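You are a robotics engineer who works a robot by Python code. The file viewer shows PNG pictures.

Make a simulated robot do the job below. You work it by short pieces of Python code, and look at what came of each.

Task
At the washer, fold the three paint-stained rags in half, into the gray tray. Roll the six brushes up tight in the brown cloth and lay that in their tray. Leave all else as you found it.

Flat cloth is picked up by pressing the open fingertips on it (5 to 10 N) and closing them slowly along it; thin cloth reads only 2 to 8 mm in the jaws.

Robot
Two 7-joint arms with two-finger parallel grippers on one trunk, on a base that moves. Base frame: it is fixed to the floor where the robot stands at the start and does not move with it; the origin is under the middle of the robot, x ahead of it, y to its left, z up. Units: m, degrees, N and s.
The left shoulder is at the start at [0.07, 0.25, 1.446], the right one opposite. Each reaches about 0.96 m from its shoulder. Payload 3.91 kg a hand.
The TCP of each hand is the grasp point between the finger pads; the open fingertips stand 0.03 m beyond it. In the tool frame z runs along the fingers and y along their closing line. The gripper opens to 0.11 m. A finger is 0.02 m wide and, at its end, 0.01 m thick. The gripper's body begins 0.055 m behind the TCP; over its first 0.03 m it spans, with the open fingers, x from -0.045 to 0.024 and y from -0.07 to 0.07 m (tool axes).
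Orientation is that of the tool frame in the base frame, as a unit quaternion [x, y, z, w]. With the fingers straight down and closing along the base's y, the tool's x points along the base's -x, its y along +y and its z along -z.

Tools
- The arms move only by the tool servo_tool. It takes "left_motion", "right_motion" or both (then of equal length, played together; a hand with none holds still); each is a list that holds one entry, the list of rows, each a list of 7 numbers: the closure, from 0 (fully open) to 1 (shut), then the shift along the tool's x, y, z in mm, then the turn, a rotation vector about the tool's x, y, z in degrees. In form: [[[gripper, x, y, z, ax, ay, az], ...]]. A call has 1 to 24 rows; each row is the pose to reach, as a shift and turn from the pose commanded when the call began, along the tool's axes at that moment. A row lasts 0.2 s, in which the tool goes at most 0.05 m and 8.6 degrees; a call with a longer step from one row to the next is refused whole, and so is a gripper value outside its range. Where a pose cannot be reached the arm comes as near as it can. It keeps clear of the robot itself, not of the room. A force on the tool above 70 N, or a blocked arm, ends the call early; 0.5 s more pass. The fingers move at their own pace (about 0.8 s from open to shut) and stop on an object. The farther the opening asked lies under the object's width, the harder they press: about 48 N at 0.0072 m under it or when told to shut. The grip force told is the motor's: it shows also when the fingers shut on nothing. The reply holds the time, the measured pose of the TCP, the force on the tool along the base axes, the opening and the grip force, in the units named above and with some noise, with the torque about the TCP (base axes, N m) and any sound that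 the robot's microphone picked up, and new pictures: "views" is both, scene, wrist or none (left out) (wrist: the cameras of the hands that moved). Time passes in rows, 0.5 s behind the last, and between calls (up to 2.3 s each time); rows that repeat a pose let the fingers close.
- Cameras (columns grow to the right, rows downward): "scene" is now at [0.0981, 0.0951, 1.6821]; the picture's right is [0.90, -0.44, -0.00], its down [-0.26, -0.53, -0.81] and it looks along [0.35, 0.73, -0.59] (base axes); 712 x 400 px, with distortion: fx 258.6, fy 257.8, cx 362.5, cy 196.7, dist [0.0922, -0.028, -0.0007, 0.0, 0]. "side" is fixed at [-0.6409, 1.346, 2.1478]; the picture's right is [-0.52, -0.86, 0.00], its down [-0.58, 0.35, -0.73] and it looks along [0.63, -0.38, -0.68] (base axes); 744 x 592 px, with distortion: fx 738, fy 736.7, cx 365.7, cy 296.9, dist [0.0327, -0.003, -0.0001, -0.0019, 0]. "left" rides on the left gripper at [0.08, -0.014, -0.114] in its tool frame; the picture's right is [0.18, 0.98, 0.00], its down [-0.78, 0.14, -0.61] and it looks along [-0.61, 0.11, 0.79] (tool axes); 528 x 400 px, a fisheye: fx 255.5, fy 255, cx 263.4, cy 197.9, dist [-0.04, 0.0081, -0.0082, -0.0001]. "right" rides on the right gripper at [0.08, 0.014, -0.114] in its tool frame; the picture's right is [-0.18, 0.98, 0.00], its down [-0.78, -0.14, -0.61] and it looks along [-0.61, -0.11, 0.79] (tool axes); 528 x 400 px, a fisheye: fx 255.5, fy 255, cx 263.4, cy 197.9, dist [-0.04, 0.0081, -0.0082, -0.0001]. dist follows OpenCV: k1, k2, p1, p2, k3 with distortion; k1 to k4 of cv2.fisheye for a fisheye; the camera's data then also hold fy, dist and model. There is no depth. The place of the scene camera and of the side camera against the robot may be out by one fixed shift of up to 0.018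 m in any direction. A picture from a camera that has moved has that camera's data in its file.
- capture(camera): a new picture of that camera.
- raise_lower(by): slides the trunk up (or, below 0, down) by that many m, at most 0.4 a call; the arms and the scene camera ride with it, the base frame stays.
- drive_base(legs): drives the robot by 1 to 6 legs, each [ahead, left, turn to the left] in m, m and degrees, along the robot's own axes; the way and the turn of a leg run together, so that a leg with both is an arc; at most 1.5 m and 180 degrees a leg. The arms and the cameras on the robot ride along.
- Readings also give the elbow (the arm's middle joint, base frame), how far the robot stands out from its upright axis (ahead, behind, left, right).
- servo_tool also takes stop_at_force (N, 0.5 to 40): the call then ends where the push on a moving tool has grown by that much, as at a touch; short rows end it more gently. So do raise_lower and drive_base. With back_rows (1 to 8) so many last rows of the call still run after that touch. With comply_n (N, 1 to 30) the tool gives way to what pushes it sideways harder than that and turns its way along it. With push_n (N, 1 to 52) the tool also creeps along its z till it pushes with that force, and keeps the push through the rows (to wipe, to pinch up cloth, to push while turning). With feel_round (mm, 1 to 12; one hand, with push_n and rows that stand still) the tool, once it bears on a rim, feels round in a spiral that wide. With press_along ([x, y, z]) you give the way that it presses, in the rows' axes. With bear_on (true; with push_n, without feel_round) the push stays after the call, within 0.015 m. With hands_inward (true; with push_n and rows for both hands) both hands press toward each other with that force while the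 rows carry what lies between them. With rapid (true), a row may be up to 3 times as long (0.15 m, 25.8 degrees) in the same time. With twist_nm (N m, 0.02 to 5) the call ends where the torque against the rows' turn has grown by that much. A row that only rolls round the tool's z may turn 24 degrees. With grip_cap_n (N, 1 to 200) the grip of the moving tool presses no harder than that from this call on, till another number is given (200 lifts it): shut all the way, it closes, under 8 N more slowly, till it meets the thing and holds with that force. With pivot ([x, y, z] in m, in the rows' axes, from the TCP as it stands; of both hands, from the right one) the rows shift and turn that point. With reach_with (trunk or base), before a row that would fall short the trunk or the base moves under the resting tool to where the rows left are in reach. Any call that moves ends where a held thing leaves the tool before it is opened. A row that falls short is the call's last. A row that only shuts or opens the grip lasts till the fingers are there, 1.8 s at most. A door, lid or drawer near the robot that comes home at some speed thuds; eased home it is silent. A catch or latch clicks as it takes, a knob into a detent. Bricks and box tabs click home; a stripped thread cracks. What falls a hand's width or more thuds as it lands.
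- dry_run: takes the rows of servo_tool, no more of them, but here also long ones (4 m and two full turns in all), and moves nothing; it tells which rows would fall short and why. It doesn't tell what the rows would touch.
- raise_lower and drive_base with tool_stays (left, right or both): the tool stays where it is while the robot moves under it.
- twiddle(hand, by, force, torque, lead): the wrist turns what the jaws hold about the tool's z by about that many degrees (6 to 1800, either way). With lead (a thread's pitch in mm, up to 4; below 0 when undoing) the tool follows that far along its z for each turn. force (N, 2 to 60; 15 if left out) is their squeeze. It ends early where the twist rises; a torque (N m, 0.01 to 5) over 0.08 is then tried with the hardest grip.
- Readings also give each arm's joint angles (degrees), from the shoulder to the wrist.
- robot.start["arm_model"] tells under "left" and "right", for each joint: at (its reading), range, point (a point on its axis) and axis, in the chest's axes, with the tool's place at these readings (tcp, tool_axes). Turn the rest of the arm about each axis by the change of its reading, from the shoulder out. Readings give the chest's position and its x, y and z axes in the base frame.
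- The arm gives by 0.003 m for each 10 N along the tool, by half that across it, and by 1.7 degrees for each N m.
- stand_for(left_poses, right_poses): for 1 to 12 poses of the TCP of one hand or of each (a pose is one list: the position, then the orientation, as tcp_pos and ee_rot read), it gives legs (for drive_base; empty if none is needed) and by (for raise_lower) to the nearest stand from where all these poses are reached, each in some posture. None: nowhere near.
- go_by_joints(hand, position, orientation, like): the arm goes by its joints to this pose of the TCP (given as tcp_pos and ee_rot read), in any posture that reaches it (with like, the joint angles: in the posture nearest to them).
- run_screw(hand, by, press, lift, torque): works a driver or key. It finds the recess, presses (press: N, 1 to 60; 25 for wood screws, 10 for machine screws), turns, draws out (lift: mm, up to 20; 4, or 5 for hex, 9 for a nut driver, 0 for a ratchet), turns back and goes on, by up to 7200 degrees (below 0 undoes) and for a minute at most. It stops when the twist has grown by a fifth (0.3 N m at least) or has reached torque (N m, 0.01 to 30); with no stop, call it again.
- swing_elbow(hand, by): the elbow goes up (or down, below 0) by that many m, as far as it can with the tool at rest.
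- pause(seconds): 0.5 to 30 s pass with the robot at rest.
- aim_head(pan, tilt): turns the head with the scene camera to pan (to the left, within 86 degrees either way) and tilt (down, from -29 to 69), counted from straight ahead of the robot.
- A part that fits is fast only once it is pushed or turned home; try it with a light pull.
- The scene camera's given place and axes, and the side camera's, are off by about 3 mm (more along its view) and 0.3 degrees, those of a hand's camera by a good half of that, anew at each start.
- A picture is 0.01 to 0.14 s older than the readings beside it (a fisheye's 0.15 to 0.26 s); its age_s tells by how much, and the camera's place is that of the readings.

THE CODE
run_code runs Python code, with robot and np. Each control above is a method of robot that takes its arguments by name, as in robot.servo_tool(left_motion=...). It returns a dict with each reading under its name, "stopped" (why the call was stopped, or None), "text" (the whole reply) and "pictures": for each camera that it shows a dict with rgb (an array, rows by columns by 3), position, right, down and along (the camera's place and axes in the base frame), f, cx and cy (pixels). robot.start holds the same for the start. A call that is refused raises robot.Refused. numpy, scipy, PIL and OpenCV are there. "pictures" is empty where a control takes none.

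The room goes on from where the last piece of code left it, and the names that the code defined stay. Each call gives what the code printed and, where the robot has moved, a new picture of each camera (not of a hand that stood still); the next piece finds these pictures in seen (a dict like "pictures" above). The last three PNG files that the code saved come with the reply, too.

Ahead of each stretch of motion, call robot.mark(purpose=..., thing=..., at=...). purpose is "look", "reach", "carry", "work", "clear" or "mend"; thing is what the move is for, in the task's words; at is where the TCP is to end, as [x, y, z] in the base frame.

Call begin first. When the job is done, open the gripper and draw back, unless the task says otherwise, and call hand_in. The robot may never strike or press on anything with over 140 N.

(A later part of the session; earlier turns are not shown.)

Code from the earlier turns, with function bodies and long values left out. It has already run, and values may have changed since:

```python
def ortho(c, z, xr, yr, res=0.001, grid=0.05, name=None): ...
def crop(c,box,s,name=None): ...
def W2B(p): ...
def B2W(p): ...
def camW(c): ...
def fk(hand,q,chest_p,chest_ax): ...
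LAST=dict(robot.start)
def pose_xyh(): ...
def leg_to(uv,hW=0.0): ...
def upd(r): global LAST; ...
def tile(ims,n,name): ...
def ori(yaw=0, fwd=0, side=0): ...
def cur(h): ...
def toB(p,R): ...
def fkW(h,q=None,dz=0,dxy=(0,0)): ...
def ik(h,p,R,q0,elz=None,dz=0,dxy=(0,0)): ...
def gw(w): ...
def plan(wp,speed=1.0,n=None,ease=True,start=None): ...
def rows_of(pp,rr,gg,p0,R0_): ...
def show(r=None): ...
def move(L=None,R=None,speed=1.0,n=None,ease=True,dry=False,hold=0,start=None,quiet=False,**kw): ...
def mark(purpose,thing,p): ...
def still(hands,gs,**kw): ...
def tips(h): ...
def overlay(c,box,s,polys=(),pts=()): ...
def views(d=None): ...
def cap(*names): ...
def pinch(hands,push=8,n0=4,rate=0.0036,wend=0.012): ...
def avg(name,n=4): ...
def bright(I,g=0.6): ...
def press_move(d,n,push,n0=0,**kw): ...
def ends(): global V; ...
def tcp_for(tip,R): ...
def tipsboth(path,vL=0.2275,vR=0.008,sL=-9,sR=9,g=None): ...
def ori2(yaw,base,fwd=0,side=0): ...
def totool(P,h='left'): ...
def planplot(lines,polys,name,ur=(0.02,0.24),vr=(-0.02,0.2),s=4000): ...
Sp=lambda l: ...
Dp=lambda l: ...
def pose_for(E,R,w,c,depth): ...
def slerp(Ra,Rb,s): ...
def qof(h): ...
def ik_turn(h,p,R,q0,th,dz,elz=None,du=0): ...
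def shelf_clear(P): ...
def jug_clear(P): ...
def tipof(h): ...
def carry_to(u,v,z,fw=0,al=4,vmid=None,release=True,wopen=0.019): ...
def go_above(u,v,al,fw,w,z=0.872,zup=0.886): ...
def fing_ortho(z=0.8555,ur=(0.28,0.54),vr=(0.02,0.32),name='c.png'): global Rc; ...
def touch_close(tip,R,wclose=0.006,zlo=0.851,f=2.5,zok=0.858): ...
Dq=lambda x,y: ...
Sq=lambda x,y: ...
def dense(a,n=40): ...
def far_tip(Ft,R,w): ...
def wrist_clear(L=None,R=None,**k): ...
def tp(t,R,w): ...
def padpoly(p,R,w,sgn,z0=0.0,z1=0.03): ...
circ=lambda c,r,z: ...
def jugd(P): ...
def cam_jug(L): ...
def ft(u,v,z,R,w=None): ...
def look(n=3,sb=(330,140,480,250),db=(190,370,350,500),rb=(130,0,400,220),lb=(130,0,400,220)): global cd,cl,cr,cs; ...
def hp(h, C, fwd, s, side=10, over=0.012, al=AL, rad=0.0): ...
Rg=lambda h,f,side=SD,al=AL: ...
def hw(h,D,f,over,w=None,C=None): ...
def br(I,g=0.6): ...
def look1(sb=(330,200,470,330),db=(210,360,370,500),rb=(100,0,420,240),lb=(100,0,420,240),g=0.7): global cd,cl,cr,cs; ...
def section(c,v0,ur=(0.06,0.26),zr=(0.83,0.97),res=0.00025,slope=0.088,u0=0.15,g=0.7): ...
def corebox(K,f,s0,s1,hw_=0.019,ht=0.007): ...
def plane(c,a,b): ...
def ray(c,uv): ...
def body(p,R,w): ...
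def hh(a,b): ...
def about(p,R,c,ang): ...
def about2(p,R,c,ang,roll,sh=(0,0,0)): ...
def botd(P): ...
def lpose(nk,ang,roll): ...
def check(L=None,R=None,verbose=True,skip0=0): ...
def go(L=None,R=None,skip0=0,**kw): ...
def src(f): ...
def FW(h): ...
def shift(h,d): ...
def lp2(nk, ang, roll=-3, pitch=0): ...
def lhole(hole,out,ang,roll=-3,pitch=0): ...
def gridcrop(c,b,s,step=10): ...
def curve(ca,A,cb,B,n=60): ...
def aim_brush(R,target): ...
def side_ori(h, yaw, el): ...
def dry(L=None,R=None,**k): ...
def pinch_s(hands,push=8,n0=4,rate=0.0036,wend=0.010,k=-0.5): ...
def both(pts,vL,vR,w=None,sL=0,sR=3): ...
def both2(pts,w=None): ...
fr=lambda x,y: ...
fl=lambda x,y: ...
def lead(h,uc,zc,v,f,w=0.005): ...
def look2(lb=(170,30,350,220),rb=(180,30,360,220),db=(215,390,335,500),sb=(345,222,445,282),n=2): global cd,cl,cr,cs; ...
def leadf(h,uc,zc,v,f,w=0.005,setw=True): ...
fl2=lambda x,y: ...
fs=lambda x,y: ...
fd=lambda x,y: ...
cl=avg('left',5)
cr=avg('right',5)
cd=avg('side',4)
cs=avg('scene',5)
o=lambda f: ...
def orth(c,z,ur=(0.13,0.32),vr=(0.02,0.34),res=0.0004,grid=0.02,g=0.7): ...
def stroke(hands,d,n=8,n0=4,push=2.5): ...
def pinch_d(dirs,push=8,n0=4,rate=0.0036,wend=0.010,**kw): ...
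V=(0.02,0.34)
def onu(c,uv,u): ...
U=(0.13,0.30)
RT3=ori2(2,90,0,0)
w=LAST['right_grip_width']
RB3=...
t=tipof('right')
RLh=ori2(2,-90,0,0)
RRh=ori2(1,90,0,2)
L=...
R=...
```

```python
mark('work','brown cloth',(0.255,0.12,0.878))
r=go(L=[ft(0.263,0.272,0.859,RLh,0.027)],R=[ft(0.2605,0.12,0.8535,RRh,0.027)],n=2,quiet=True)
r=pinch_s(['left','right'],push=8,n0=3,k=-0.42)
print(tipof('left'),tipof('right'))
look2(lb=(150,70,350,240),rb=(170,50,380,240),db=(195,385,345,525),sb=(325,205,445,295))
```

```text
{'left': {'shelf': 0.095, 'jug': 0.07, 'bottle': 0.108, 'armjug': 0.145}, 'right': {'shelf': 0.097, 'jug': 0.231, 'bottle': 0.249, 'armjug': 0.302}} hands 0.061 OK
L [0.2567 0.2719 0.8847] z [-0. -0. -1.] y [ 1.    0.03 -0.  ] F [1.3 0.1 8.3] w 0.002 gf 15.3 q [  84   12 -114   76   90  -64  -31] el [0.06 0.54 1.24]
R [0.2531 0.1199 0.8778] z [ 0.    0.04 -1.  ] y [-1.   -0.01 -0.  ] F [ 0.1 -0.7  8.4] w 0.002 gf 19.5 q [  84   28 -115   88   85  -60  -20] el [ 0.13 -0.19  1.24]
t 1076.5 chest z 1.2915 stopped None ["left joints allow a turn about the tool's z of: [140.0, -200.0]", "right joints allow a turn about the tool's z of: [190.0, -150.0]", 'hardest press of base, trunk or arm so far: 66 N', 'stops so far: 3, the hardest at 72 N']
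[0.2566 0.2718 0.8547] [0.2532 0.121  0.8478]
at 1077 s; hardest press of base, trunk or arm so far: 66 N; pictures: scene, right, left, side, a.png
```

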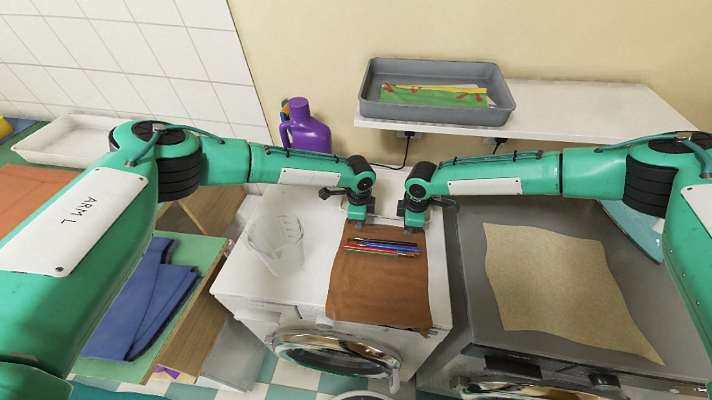

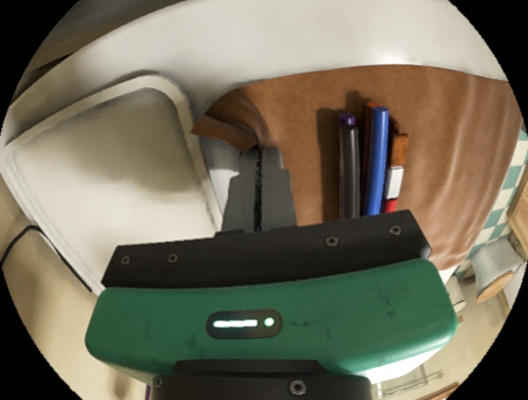

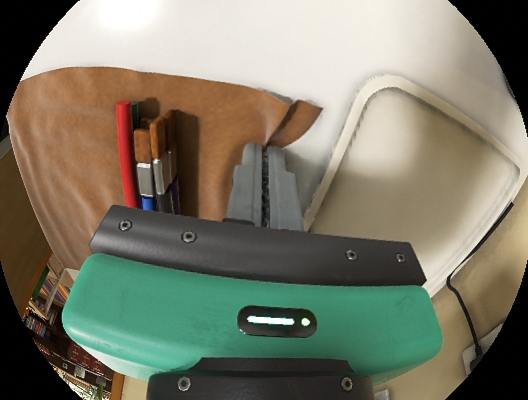

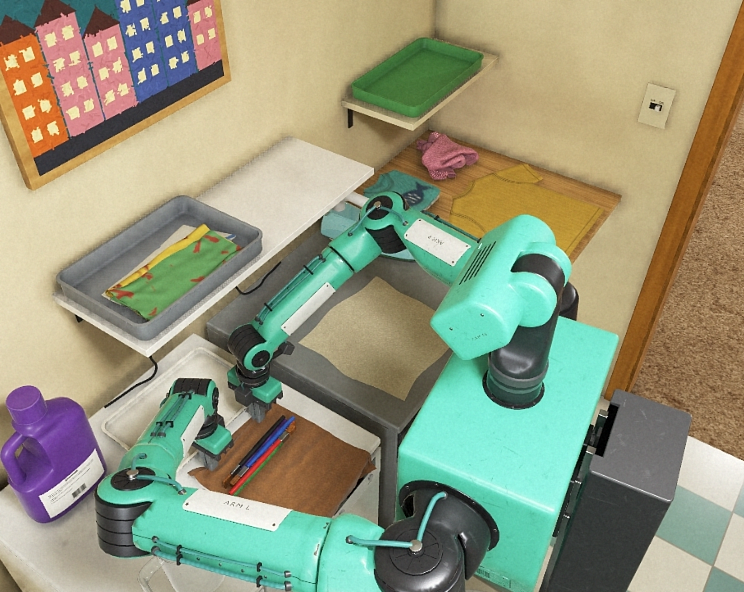

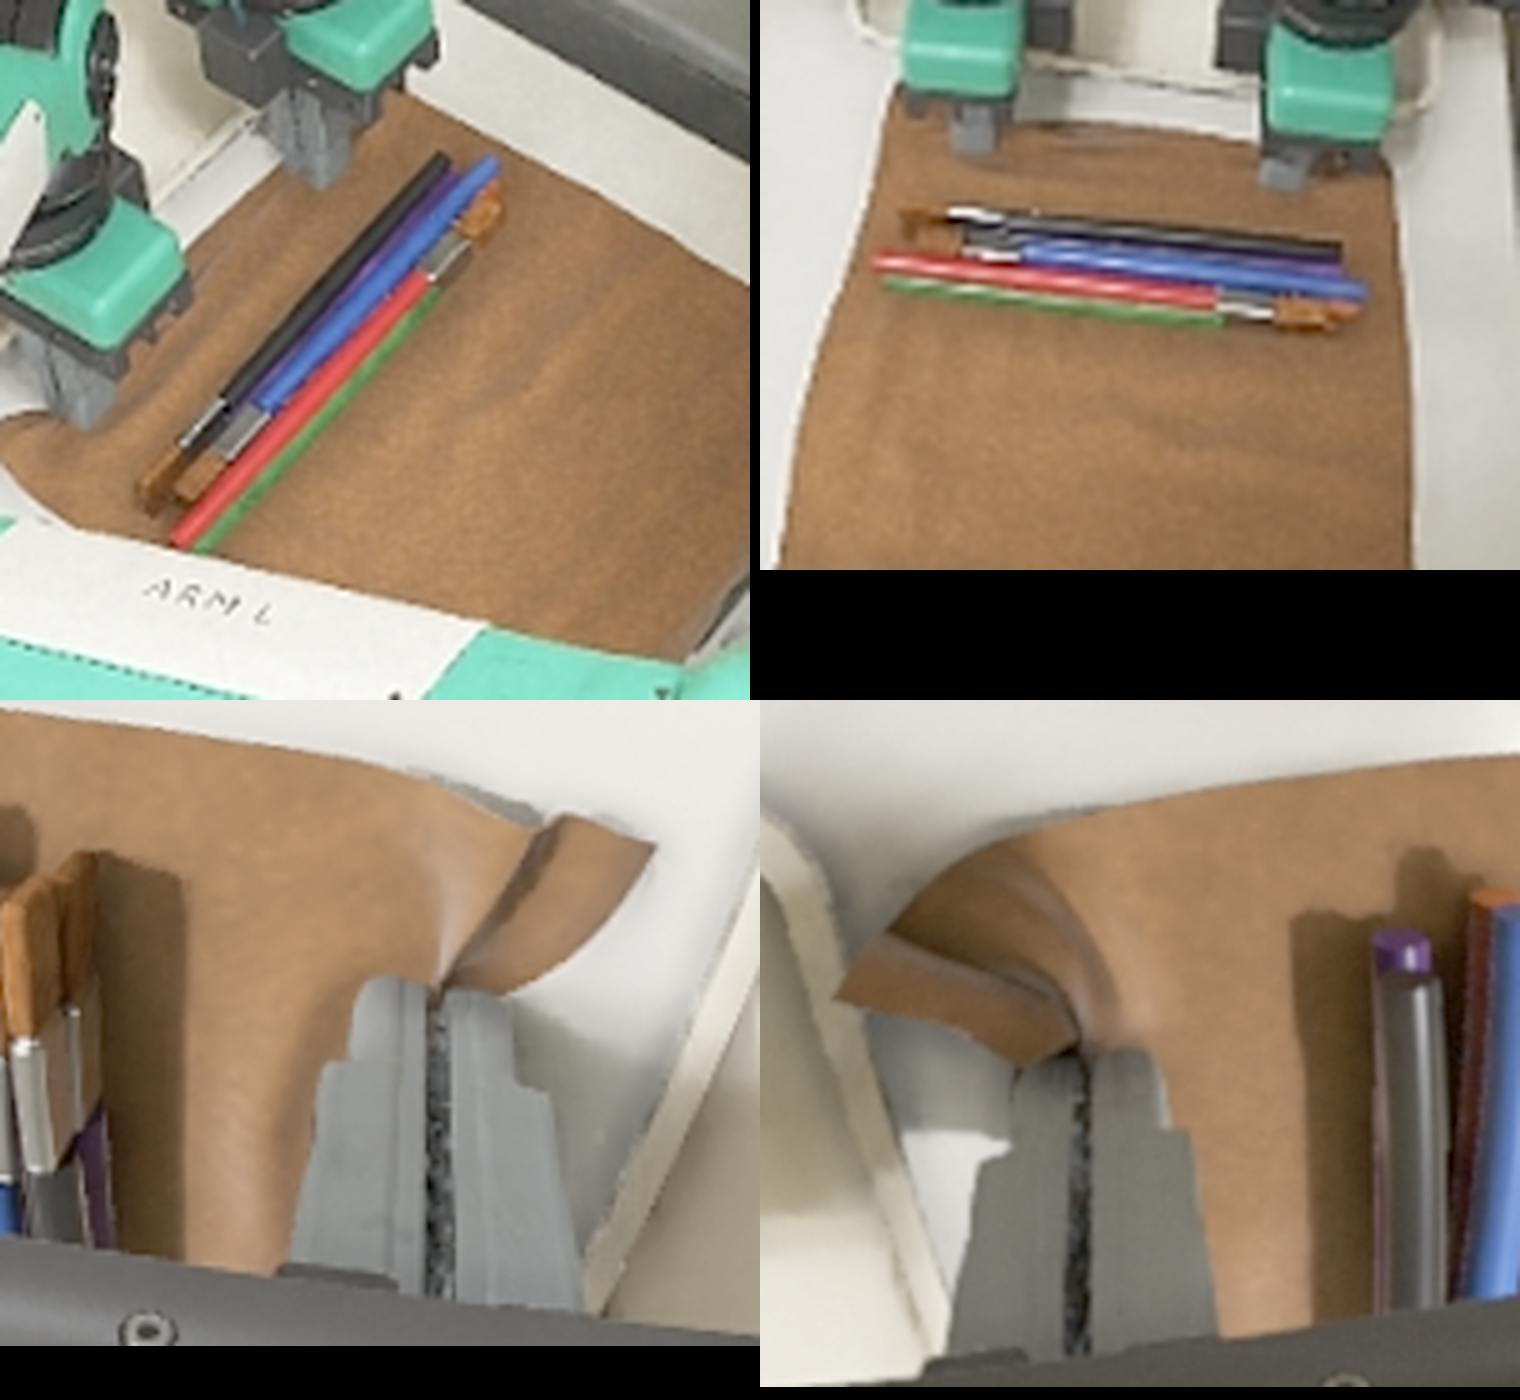

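```python
mark('work','brown cloth',(0.303,0.12,0.90))
def two(pts,vL=0.272,vR=0.121,dL=0.0017,dR=-0.0017,yl=2,yr=1,sl=0,sr=2,w=None,dzR=-0.0062):
    L=[ft(u+dL,vL,z,ori2(yl,-90,f,sl),(w[i] if isinstance(w,list) else w)) for i,(u,z,f) in enumerate(pts)]
    R=[ft(u+dR,vR,z+dzR,ori2(yr,90,f,sr),(w[i] if isinstance(w,list) else w)) for i,(u,z,f) in enumerate(pts)]
    return L,R
L,R=two([(0.258,0.864,2),(0.268,0.874,6),(0.285,0.8775,12),(0.309,0.878,18)])
r=go(L=L,R=R,n=14)
look2(lb=(130,70,350,240),rb=(170,50,400,240),db=(175,365,345,525),sb=(325,195,445,330))
```

```text
{'left': {'shelf': 0.098, 'jug': 0.064, 'bottle': 0.099, 'armjug': 0.145}, 'right': {'shelf': 0.106, 'jug': 0.228, 'bottle': 0.242, 'armjug': 0.293}} hands 0.06 OK
L [0.2996 0.2718 0.9019] z [ 0.31  0.01 -0.95] y [0.95 0.03 0.31] F [-0.3  0.3 -0.4] w 0.002 gf 14.5 q [  87   12 -118   80   72  -55  -17] el [0.06 0.54 1.26]
R [0.2979 0.1194 0.8969] z [ 0.31  0.04 -0.95] y [-0.95 -0.02 -0.31] F [ 0.4  0.2 -0.4] w 0.002 gf 19.0 q [  86   28 -117   92   65  -55   -6] el [ 0.13 -0.19  1.26]
t 1079.8 chest z 1.2924 stopped None ["left joints allow a turn about the tool's z of: [150.0, -240.0]", "right joints allow a turn about the tool's z of: [250.0, -170.0]", 'hardest press of base, trunk or arm so far: 66 N', 'stops so far: 3, the hardest at 72 N']
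at 1080 s; hardest press of base, trunk or arm so far: 66 N; pictures: scene, right, left, side, a.png
```

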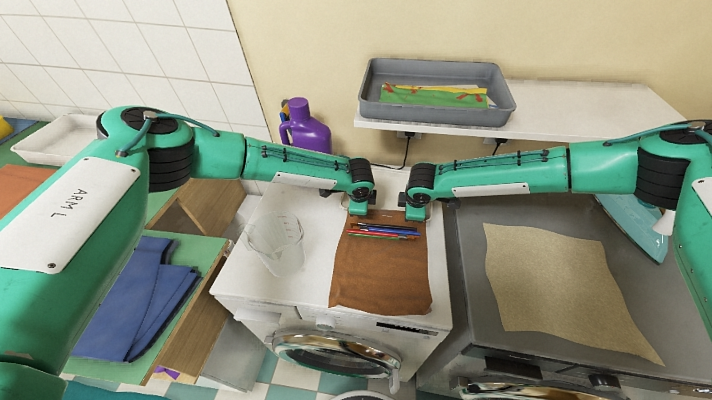

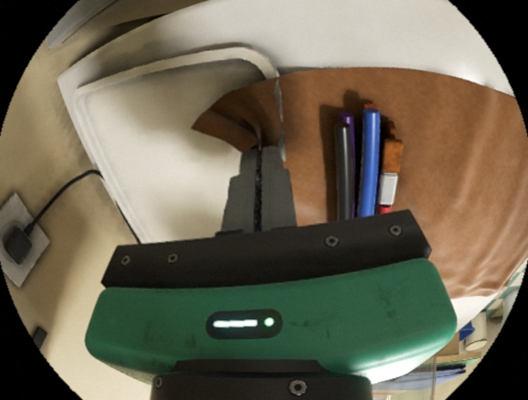

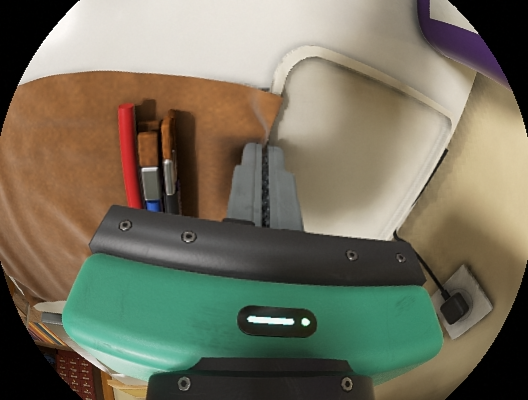

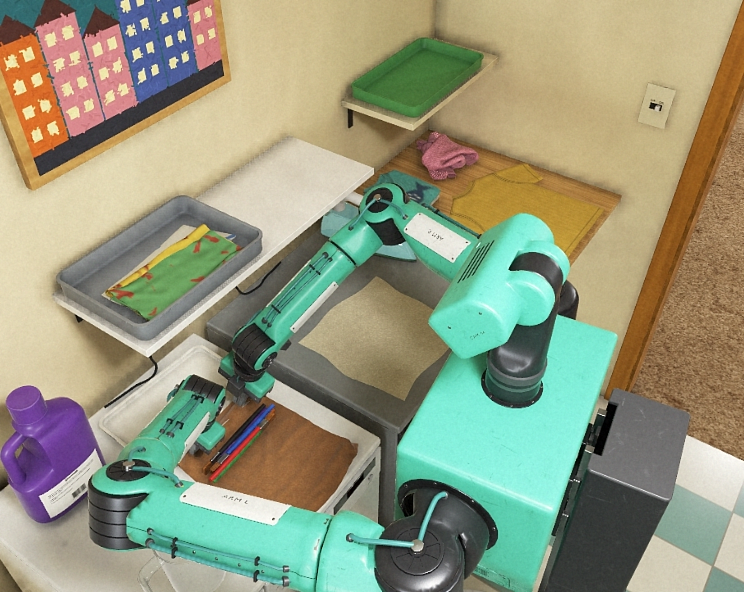

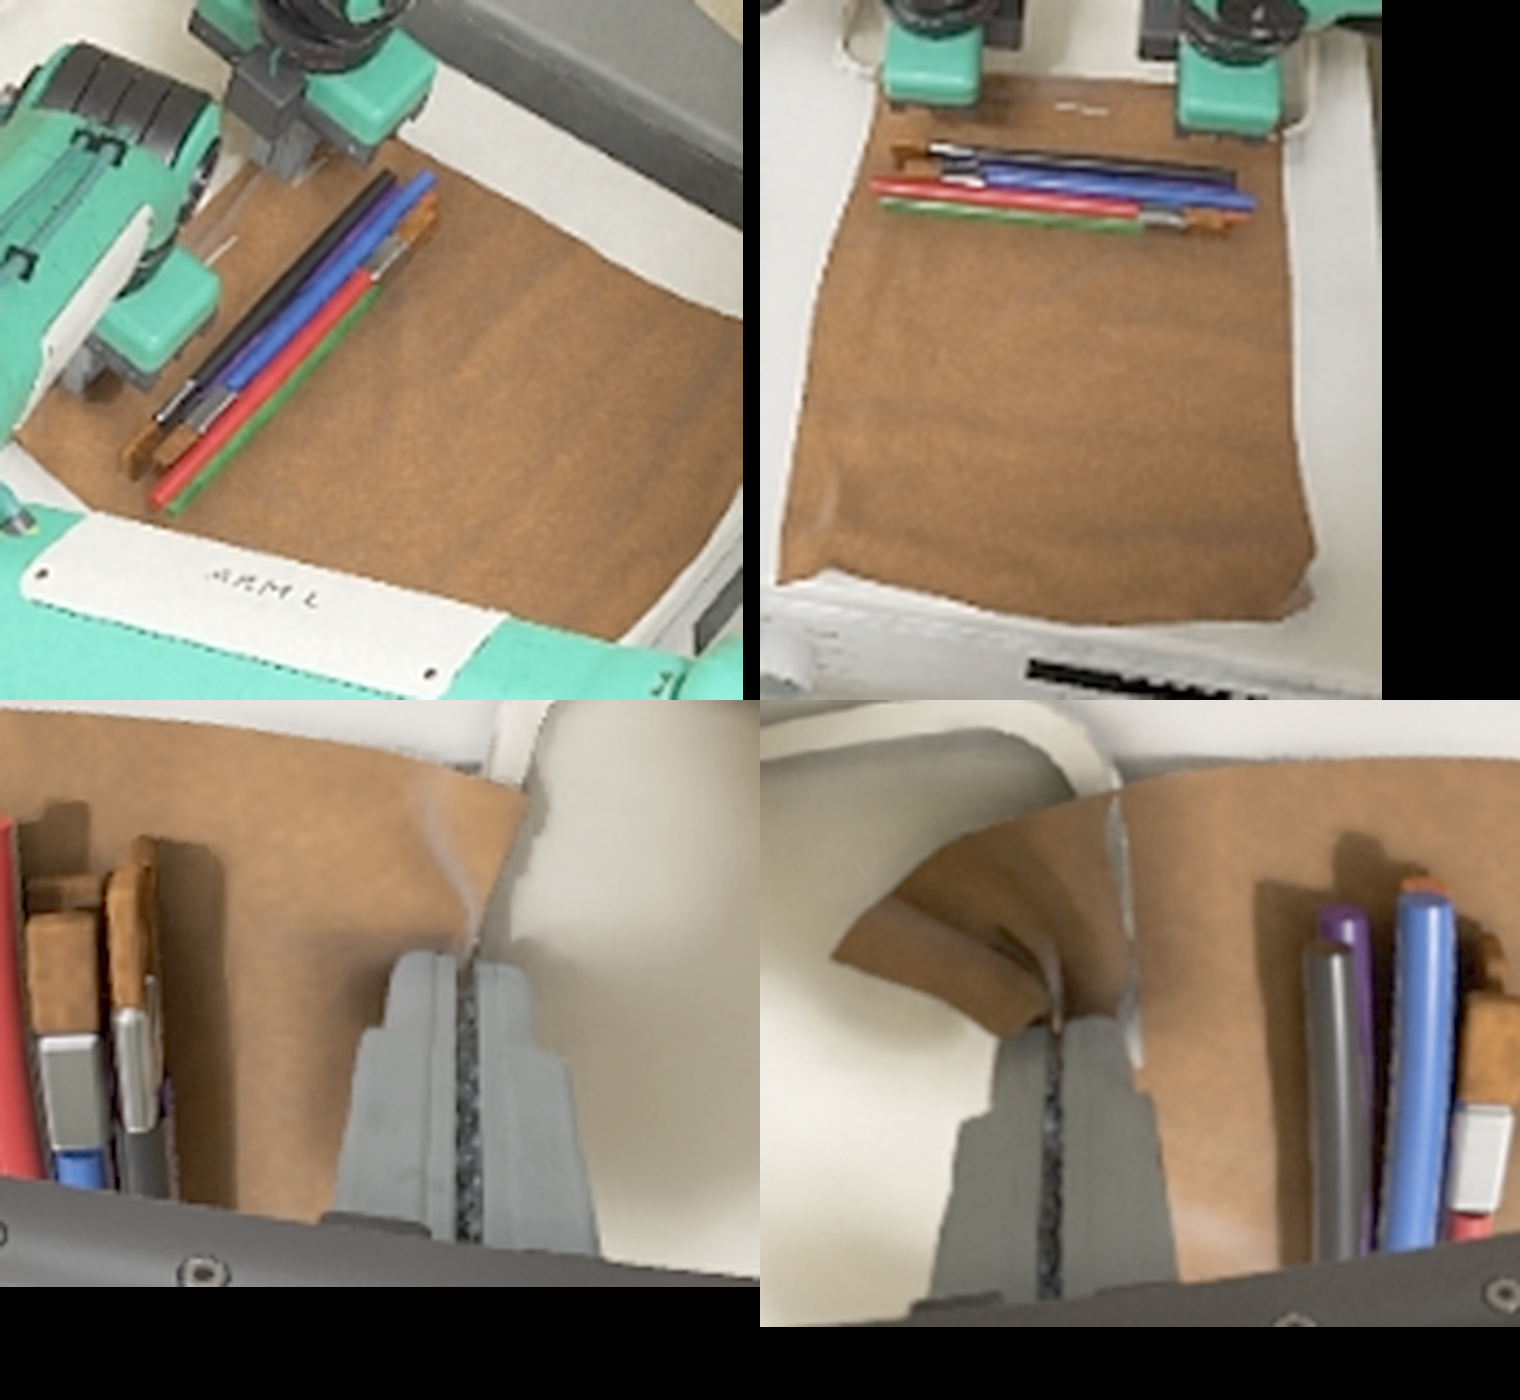

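```python
U=(0.19,0.34)
tile([orth(cl,0.861,U,V,0.00035),orth(cr,0.855,U,V,0.00035),orth(cl,0.873,U,V,0.00035),orth(cr,0.867,U,V,0.00035)],2,'b.png')
tile([orth(cs,0.855,(-0.01,0.32),V,0.0005),orth(cd,0.855,(-0.01,0.32),V,0.0005)],2,'c.png')
print(tipof('left'),tipof('right'))
```

```text
[0.3089 0.2721 0.8734] [0.3071 0.1206 0.8684]
at 1080 s; hardest press of base, trunk or arm so far: 66 N; pictures: b.png, c.png
```

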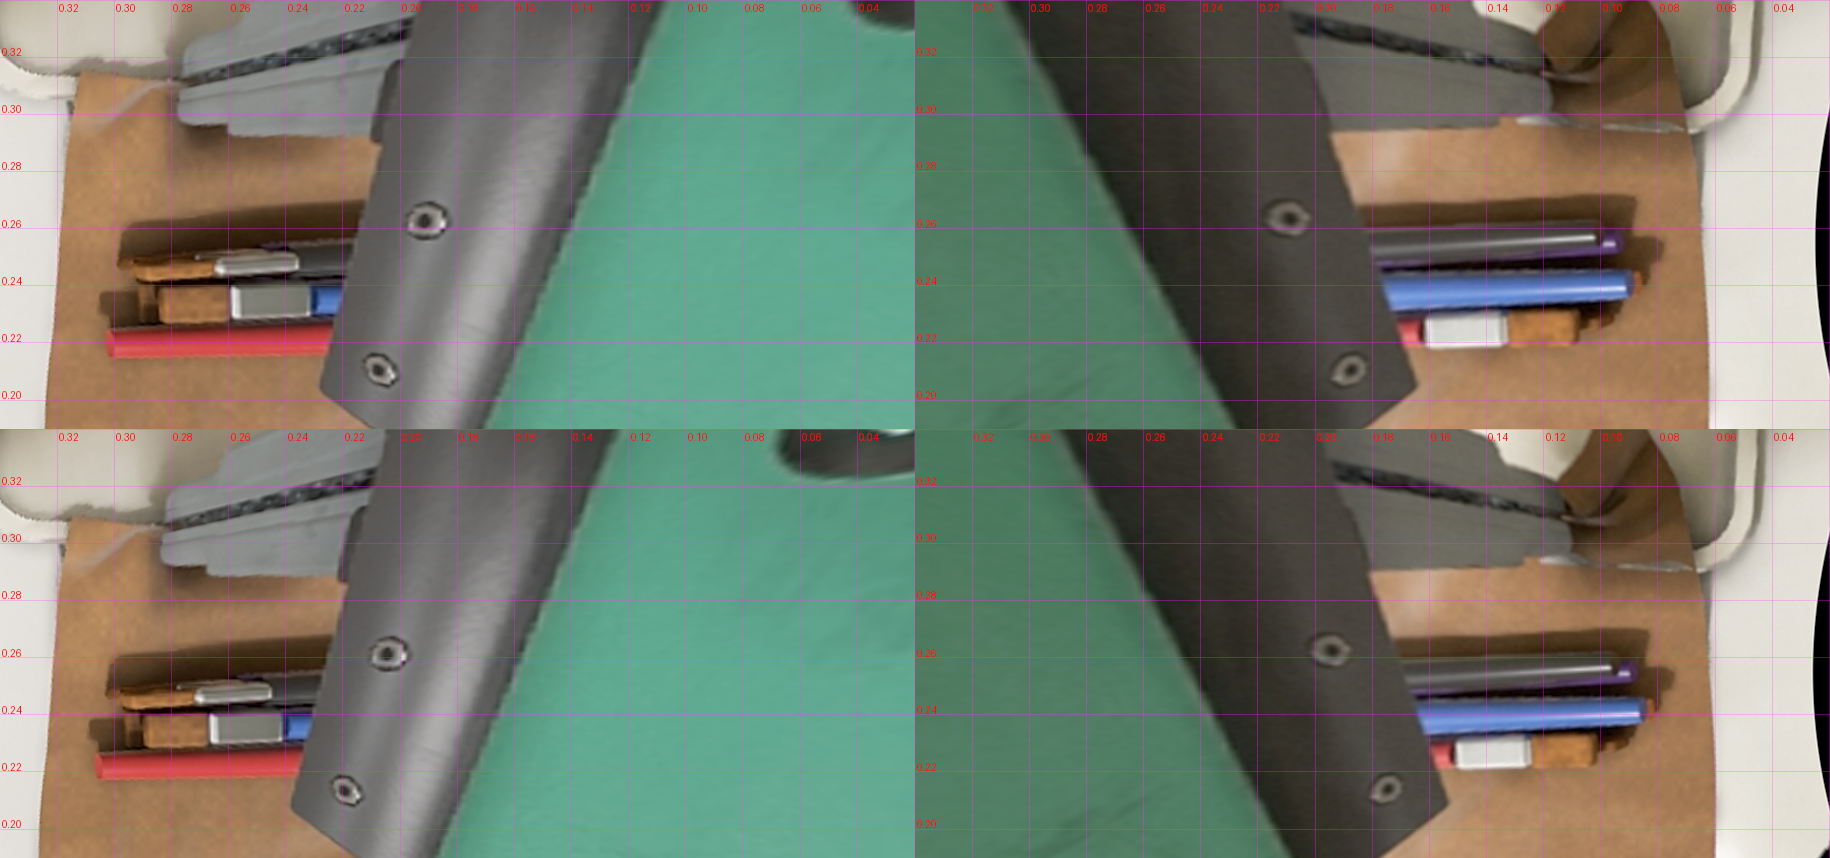

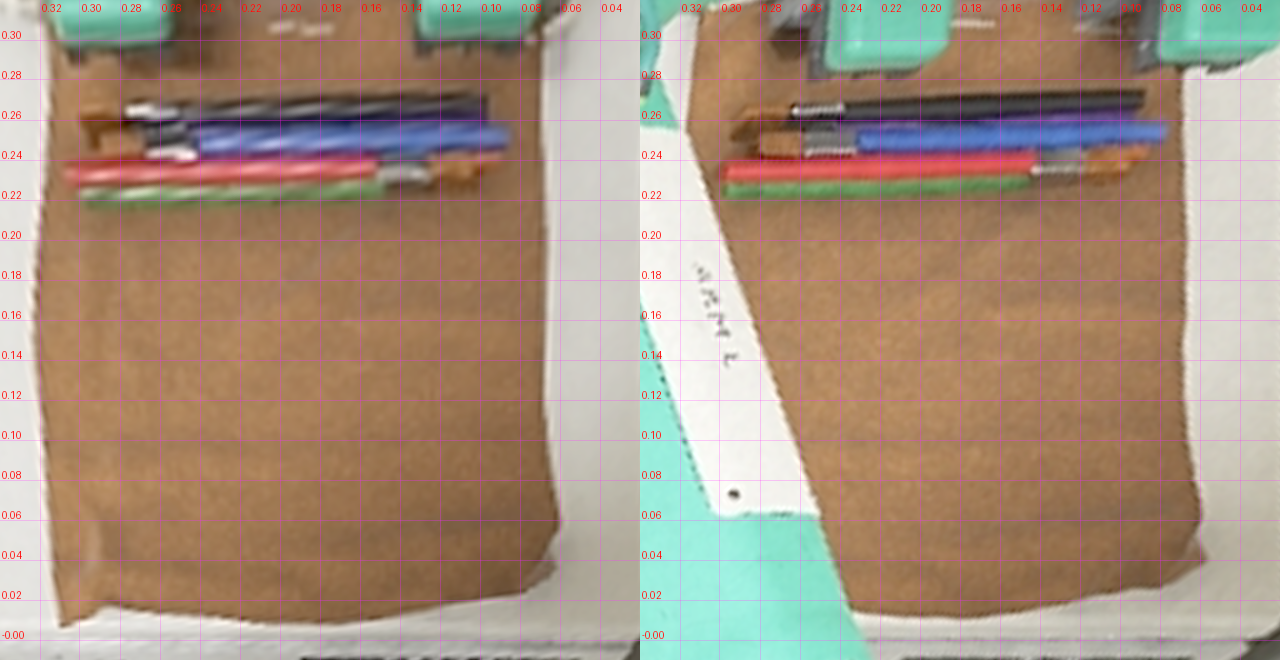

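```python
mark('work','brown cloth',(0.218,0.12,0.908))
def arcpts(u0,zt,l):
    P=[]
    for a,f in [(42,20),(66,23),(88,27)]:
        P.append((u0+(l-0.003)*np.cos(np.radians(a)),zt+(l-0.003)*np.sin(np.radians(a)),f))
    r2=l-0.025-0.002
    for a,f in [(120,32),(150,38)]:
        P.append((u0+r2*np.cos(np.radians(a)),zt+0.025+r2*np.sin(np.radians(a))+0.001,f))
    return P
PL=arcpts(0.254,0.8545,0.058); PR=arcpts(0.260,0.8485,0.052); print(np.round(PL,4),np.round(PR,4))
L=[ft(u,0.272,z,ori2(2,-90,f,0)) for u,z,f in PL]; R=[ft(u,0.121,z,ori2(1,90,f,2)) for u,z,f in PR]
r=go(L=L,R=R,n=14)
print(tipof('left'),tipof('right'))
look2(lb=(170,60,370,240),rb=(160,50,370,240),db=(175,365,325,515),sb=(325,195,445,290))
```

```text
[[ 0.2949  0.8913 20.    ]
 [ 0.2764  0.9047 23.    ]
 [ 0.2559  0.9095 27.    ]
 [ 0.2385  0.9073 32.    ]
 [ 0.2272  0.896  38.    ]] [[ 0.2964  0.8813 20.    ]
 [ 0.2799  0.8933 23.    ]
 [ 0.2617  0.8975 27.    ]
 [ 0.2475  0.8962 32.    ]
 [ 0.2383  0.887  38.    ]]
{'left': {'shelf': 0.123, 'jug': 0.006, 'bottle': 0.112, 'armjug': 0.116}, 'right': {'shelf': 0.129, 'jug': 0.21, 'bottle': 0.248, 'armjug': 0.274}} hands 0.06 NOT OK
Traceback (most recent call last):
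  File "code381", line 12, in <module>
    r=go(L=L,R=R,n=14)
  File "code192", line 22, in go
    if not check(L,R,skip0=skip0): raise RuntimeError('clearance')
                                   ^^^^^^^^^^^^^^^^^^^^^^^^^^^^^^^
RuntimeError: clearance
at 1080 s; hardest press of base, trunk or arm so far: 66 N; pictures: none, as the robot has not moved
```

```python
fl=[19,21,22,24,25]; sl=[1,3,5,7,8]
L=[ft(u,0.272,z,ori2(2,-90,f,s)) for (u,z,_),f,s in zip(PL,fl,sl)]; R=[ft(u,0.121,z,ori2(1,90,f,2)) for u,z,f in PR]
r=go(L=L,R=R,n=14)
print(tipof('left'),tipof('right'))
look2(lb=(170,60,370,240),rb=(160,50,370,240),db=(175,365,325,515),sb=(325,195,445,290))
```

```text
{'left': {'shelf': 0.12, 'jug': 0.027, 'bottle': 0.112, 'armjug': 0.144}, 'right': {'shelf': 0.129, 'jug': 0.21, 'bottle': 0.249, 'armjug': 0.274}} hands 0.045 OK
L [0.2157 0.2674 0.9236] z [ 0.41  0.15 -0.9 ] y [0.91 0.03 0.42] F [ 0.6  0.1 -0.6] w 0.002 gf 15.0 q [  91   12 -122   99   57  -67    7] el [0.06 0.55 1.29]
R [0.22   0.1197 0.911 ] z [ 0.61  0.05 -0.79] y [-0.79 -0.01 -0.61] F [ 0.4  0.5 -0.3] w 0.002 gf 19.5 q [  84   31 -121  113   29  -69   23] el [ 0.12 -0.21  1.25]
t 1083.1 chest z 1.2936 stopped None ["left joints allow a turn about the tool's z of: [190.0, -240.0]", "right joints allow a turn about the tool's z of: [170.0, -160.0]", 'hardest press of base, trunk or arm so far: 66 N', 'stops so far: 3, the hardest at 72 N']
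[0.228  0.2721 0.8966] [0.2383 0.1211 0.8873]
at 1083 s; hardest press of base, trunk or arm so far: 66 N; pictures: scene, right, left, side, a.png
```

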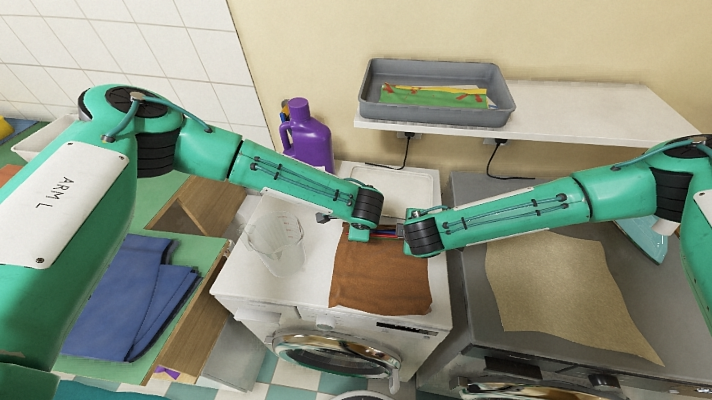

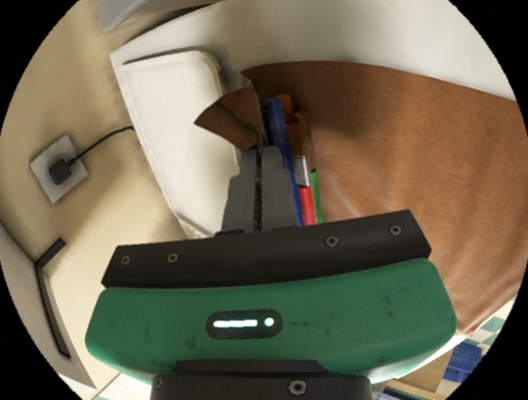

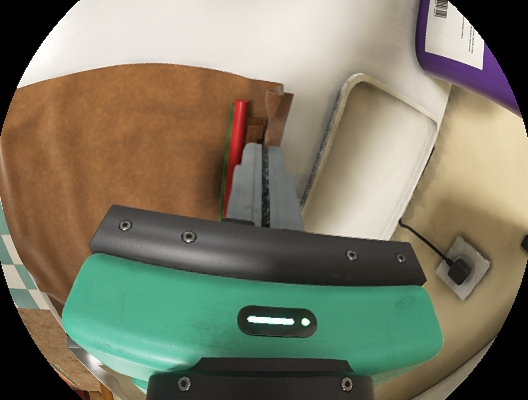

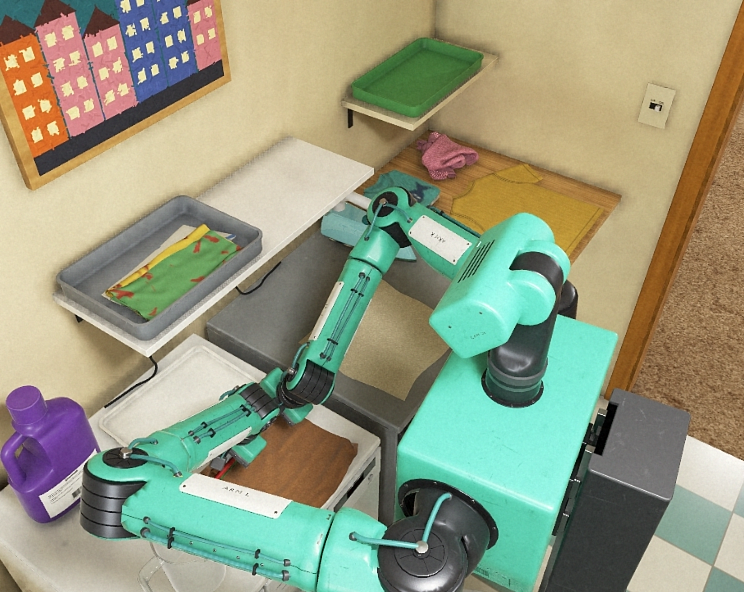

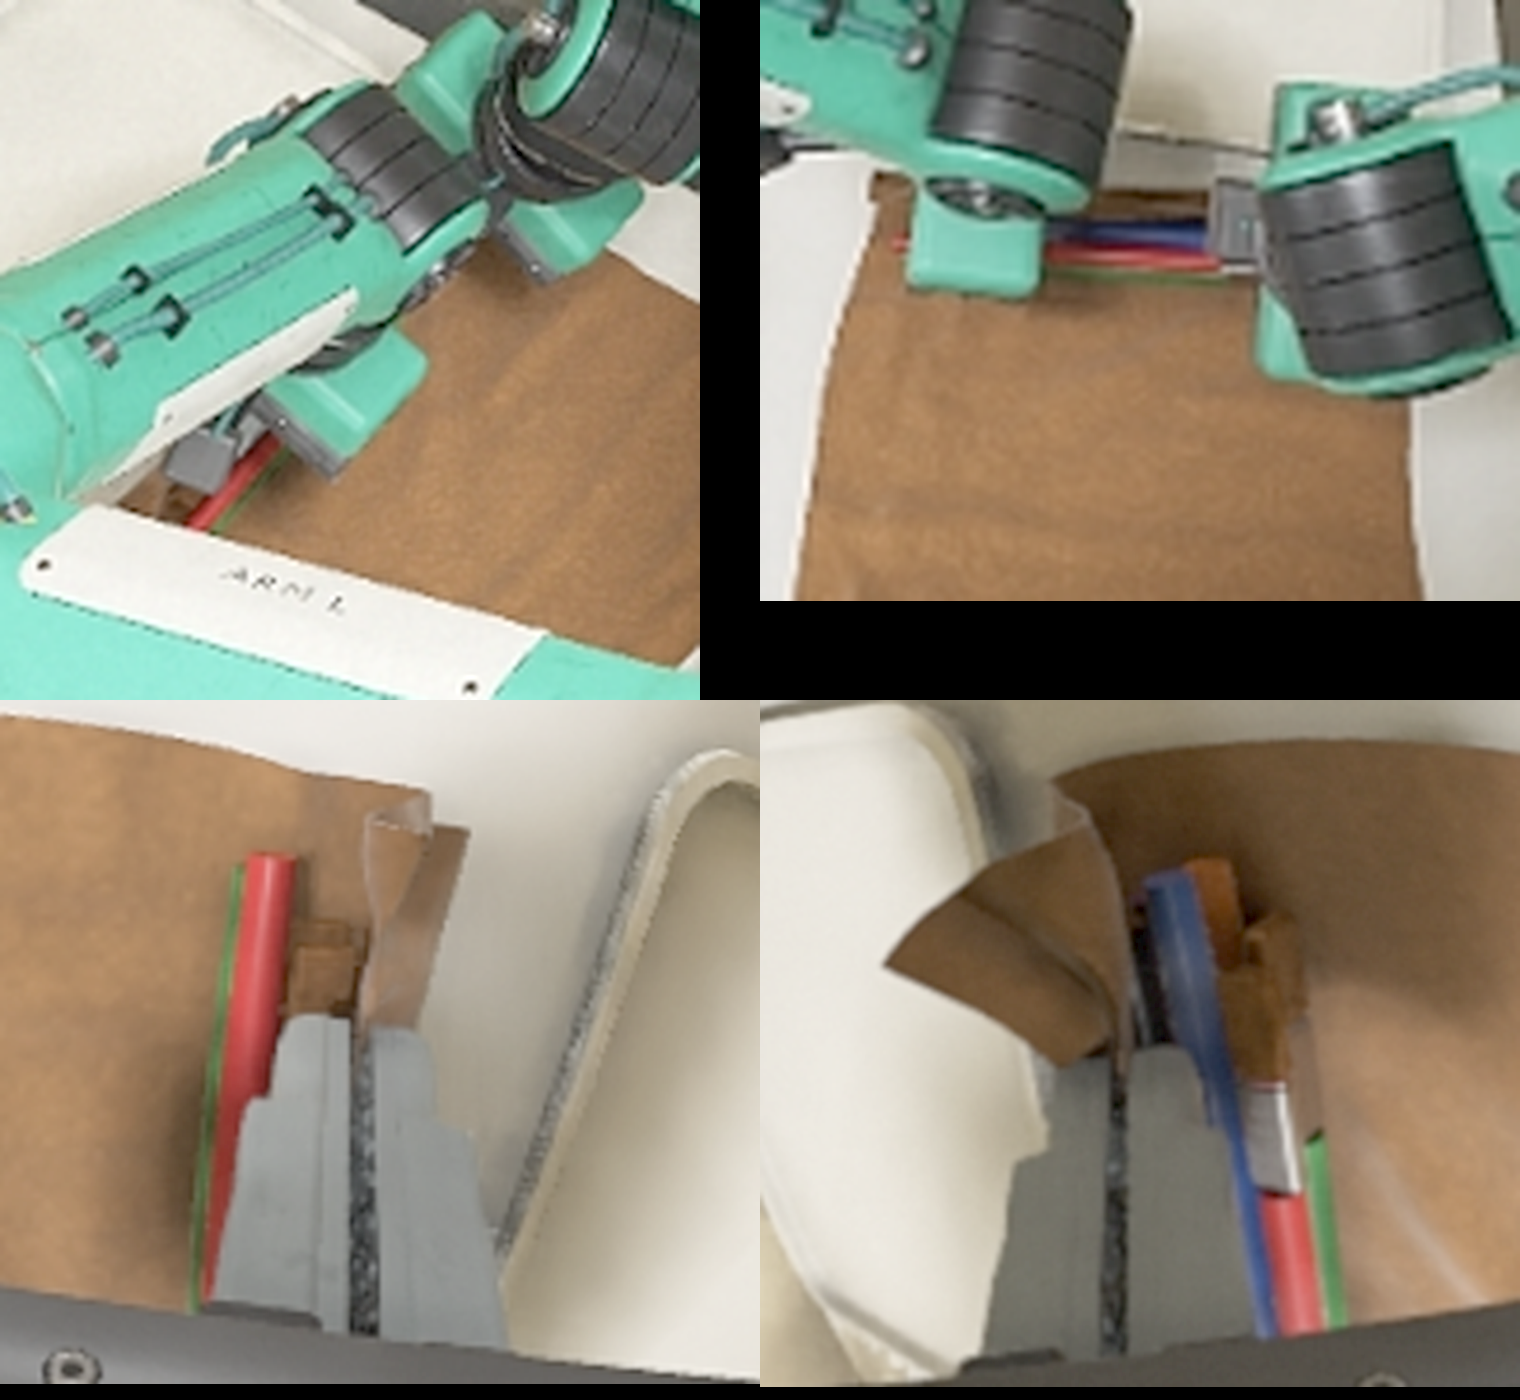

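```python
U=(0.18,0.31)
tile([orth(cl,0.861,U,V,0.00035),orth(cr,0.855,U,V,0.00035),orth(cl,0.873,U,V,0.00035),orth(cr,0.867,U,V,0.00035)],2,'b.png')
tile([gridcrop(cl,(215,70,315,160),9),gridcrop(cr,(185,60,335,200),6)],2,'c.png')
print(cl['position'],cr['position'])
```

```text
[0.147  0.3276 1.0298] [0.1431 0.0345 0.9884]
at 1083 s; hardest press of base, trunk or arm so far: 66 N; pictures: b.png, c.png
```

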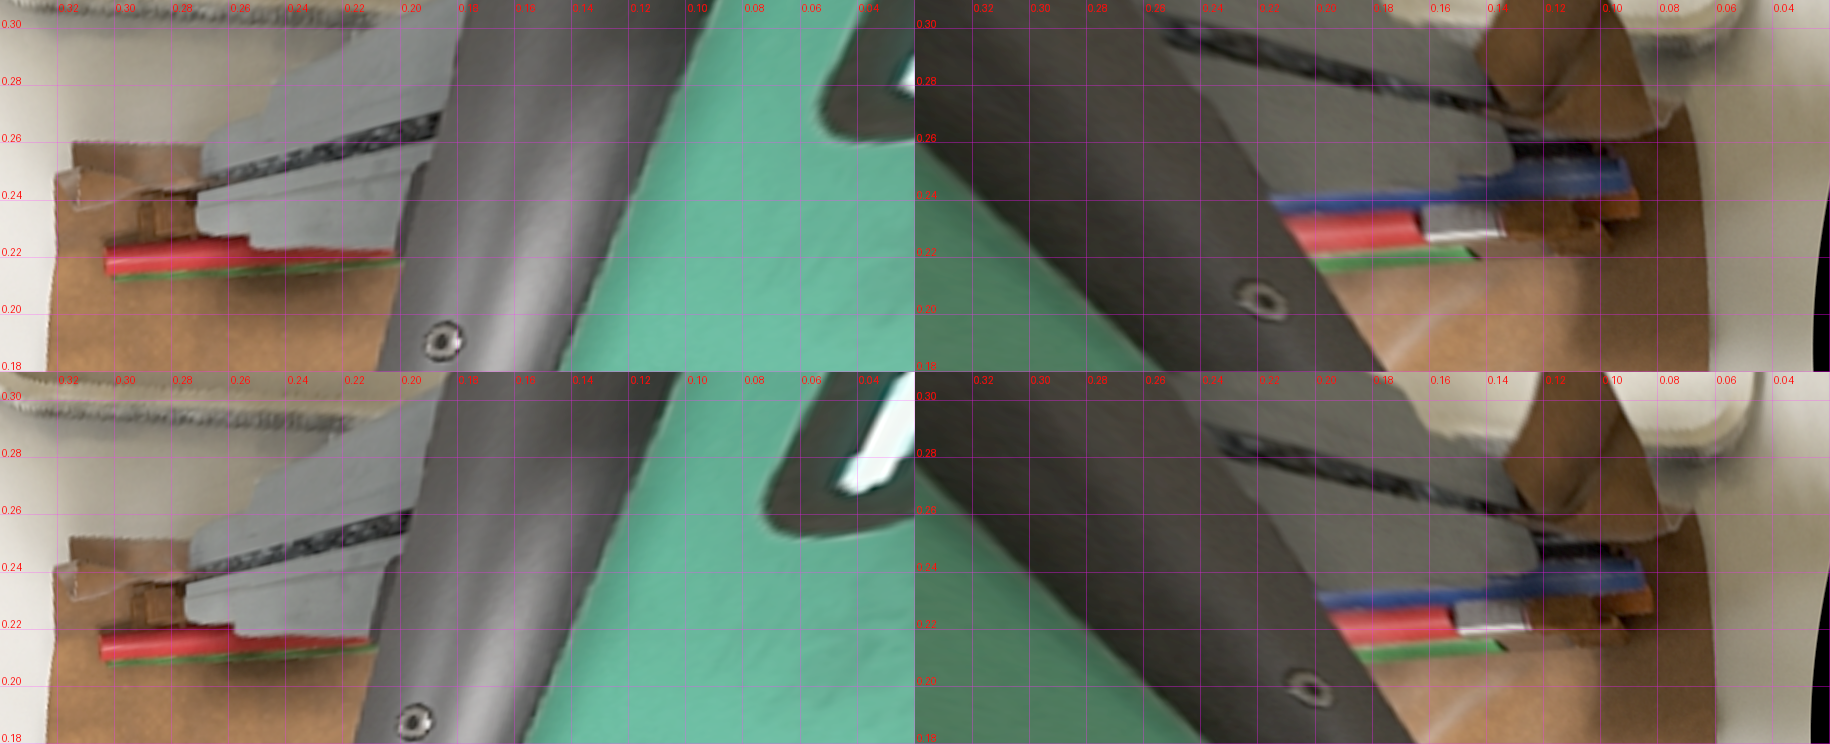

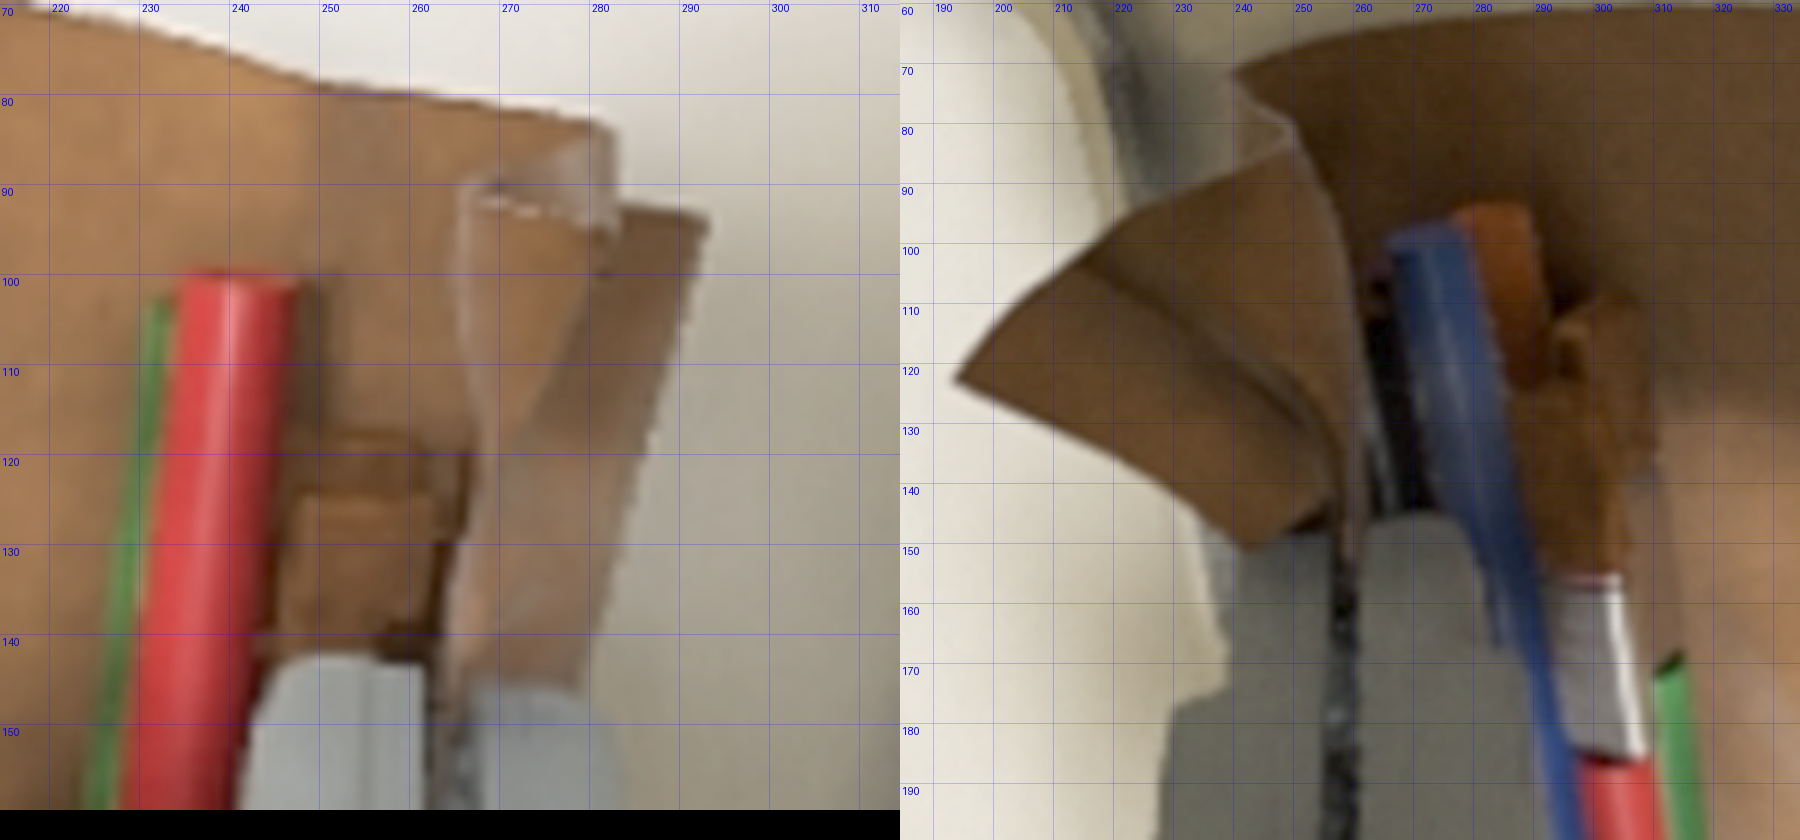

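```python
L=[ft(0.2235,0.272,0.889,ori2(2,-90,25,7)),ft(0.222,0.272,0.889,ori2(2,-90,25,7),0.002),ft(0.221,0.272,0.893,ori2(2,-90,24,7),0.014)]
R=[ft(0.2345,0.121,0.882,ori2(1,90,36,2)),ft(0.234,0.121,0.882,ori2(1,90,36,2),0.002),ft(0.233,0.121,0.887,ori2(1,90,34,2),0.014)]
r=go(L=L,R=R,n=6,quiet=True)
L=[ft(0.222,0.272,0.91,ori2(2,-90,20,6),0.014),ft(0.25,0.27,0.918,ori2(2,-90,12,3),0.008),ft(0.292,0.268,0.905,ori2(2,-90,7,0),0.005)]
R=[ft(0.233,0.121,0.904,ori2(1,90,28,2),0.014),ft(0.26,0.123,0.912,ori2(1,90,17,2),0.008),ft(0.298,0.125,0.899,ori2(1,90,9,2),0.005)]
r=go(L=L,R=R)
print(tipof('left'),tipof('right'))
look2(lb=(130,60,330,240),rb=(190,50,400,240),db=(175,365,325,515),sb=(325,195,445,290))
```

```text
{'left': {'shelf': 0.195, 'jug': 0.023, 'bottle': 0.179, 'armjug': 0.149}, 'right': {'shelf': 0.198, 'jug': 0.21, 'bottle': 0.286, 'armjug': 0.27}} hands 0.049 OK
{'left': {'shelf': 0.076, 'jug': 0.032, 'bottle': 0.1, 'armjug': 0.167}, 'right': {'shelf': 0.077, 'jug': 0.21, 'bottle': 0.237, 'armjug': 0.278}} hands 0.049 OK
L [0.2883 0.2675 0.9351] z [ 0.12  0.01 -0.99] y [0.99 0.03 0.12] F [ 0.3  0.5 -0.5] w 0.0058 gf 0.0 q [  89   12 -114   77   87  -63  -28] el [0.06 0.54 1.28]
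R [0.294  0.1243 0.9283] z [ 0.15  0.04 -0.99] y [-0.99 -0.02 -0.15] F [ 0.4 -0.1 -0.4] w 0.0055 gf 0.0 q [  89   28 -115   90   81  -59  -17] el [ 0.13 -0.19  1.28]
t 1087.0 chest z 1.2919 stopped None ["left joints allow a turn about the tool's z of: [140.0, -200.0]", "right joints allow a turn about the tool's z of: [190.0, -150.0]", 'hardest press of base, trunk or arm so far: 66 N', 'stops so far: 3, the hardest at 72 N']
[0.2918 0.2677 0.9053] [0.2985 0.1255 0.8987]
at 1087 s; hardest press of base, trunk or arm so far: 66 N; pictures: scene, right, left, side, a.png
```

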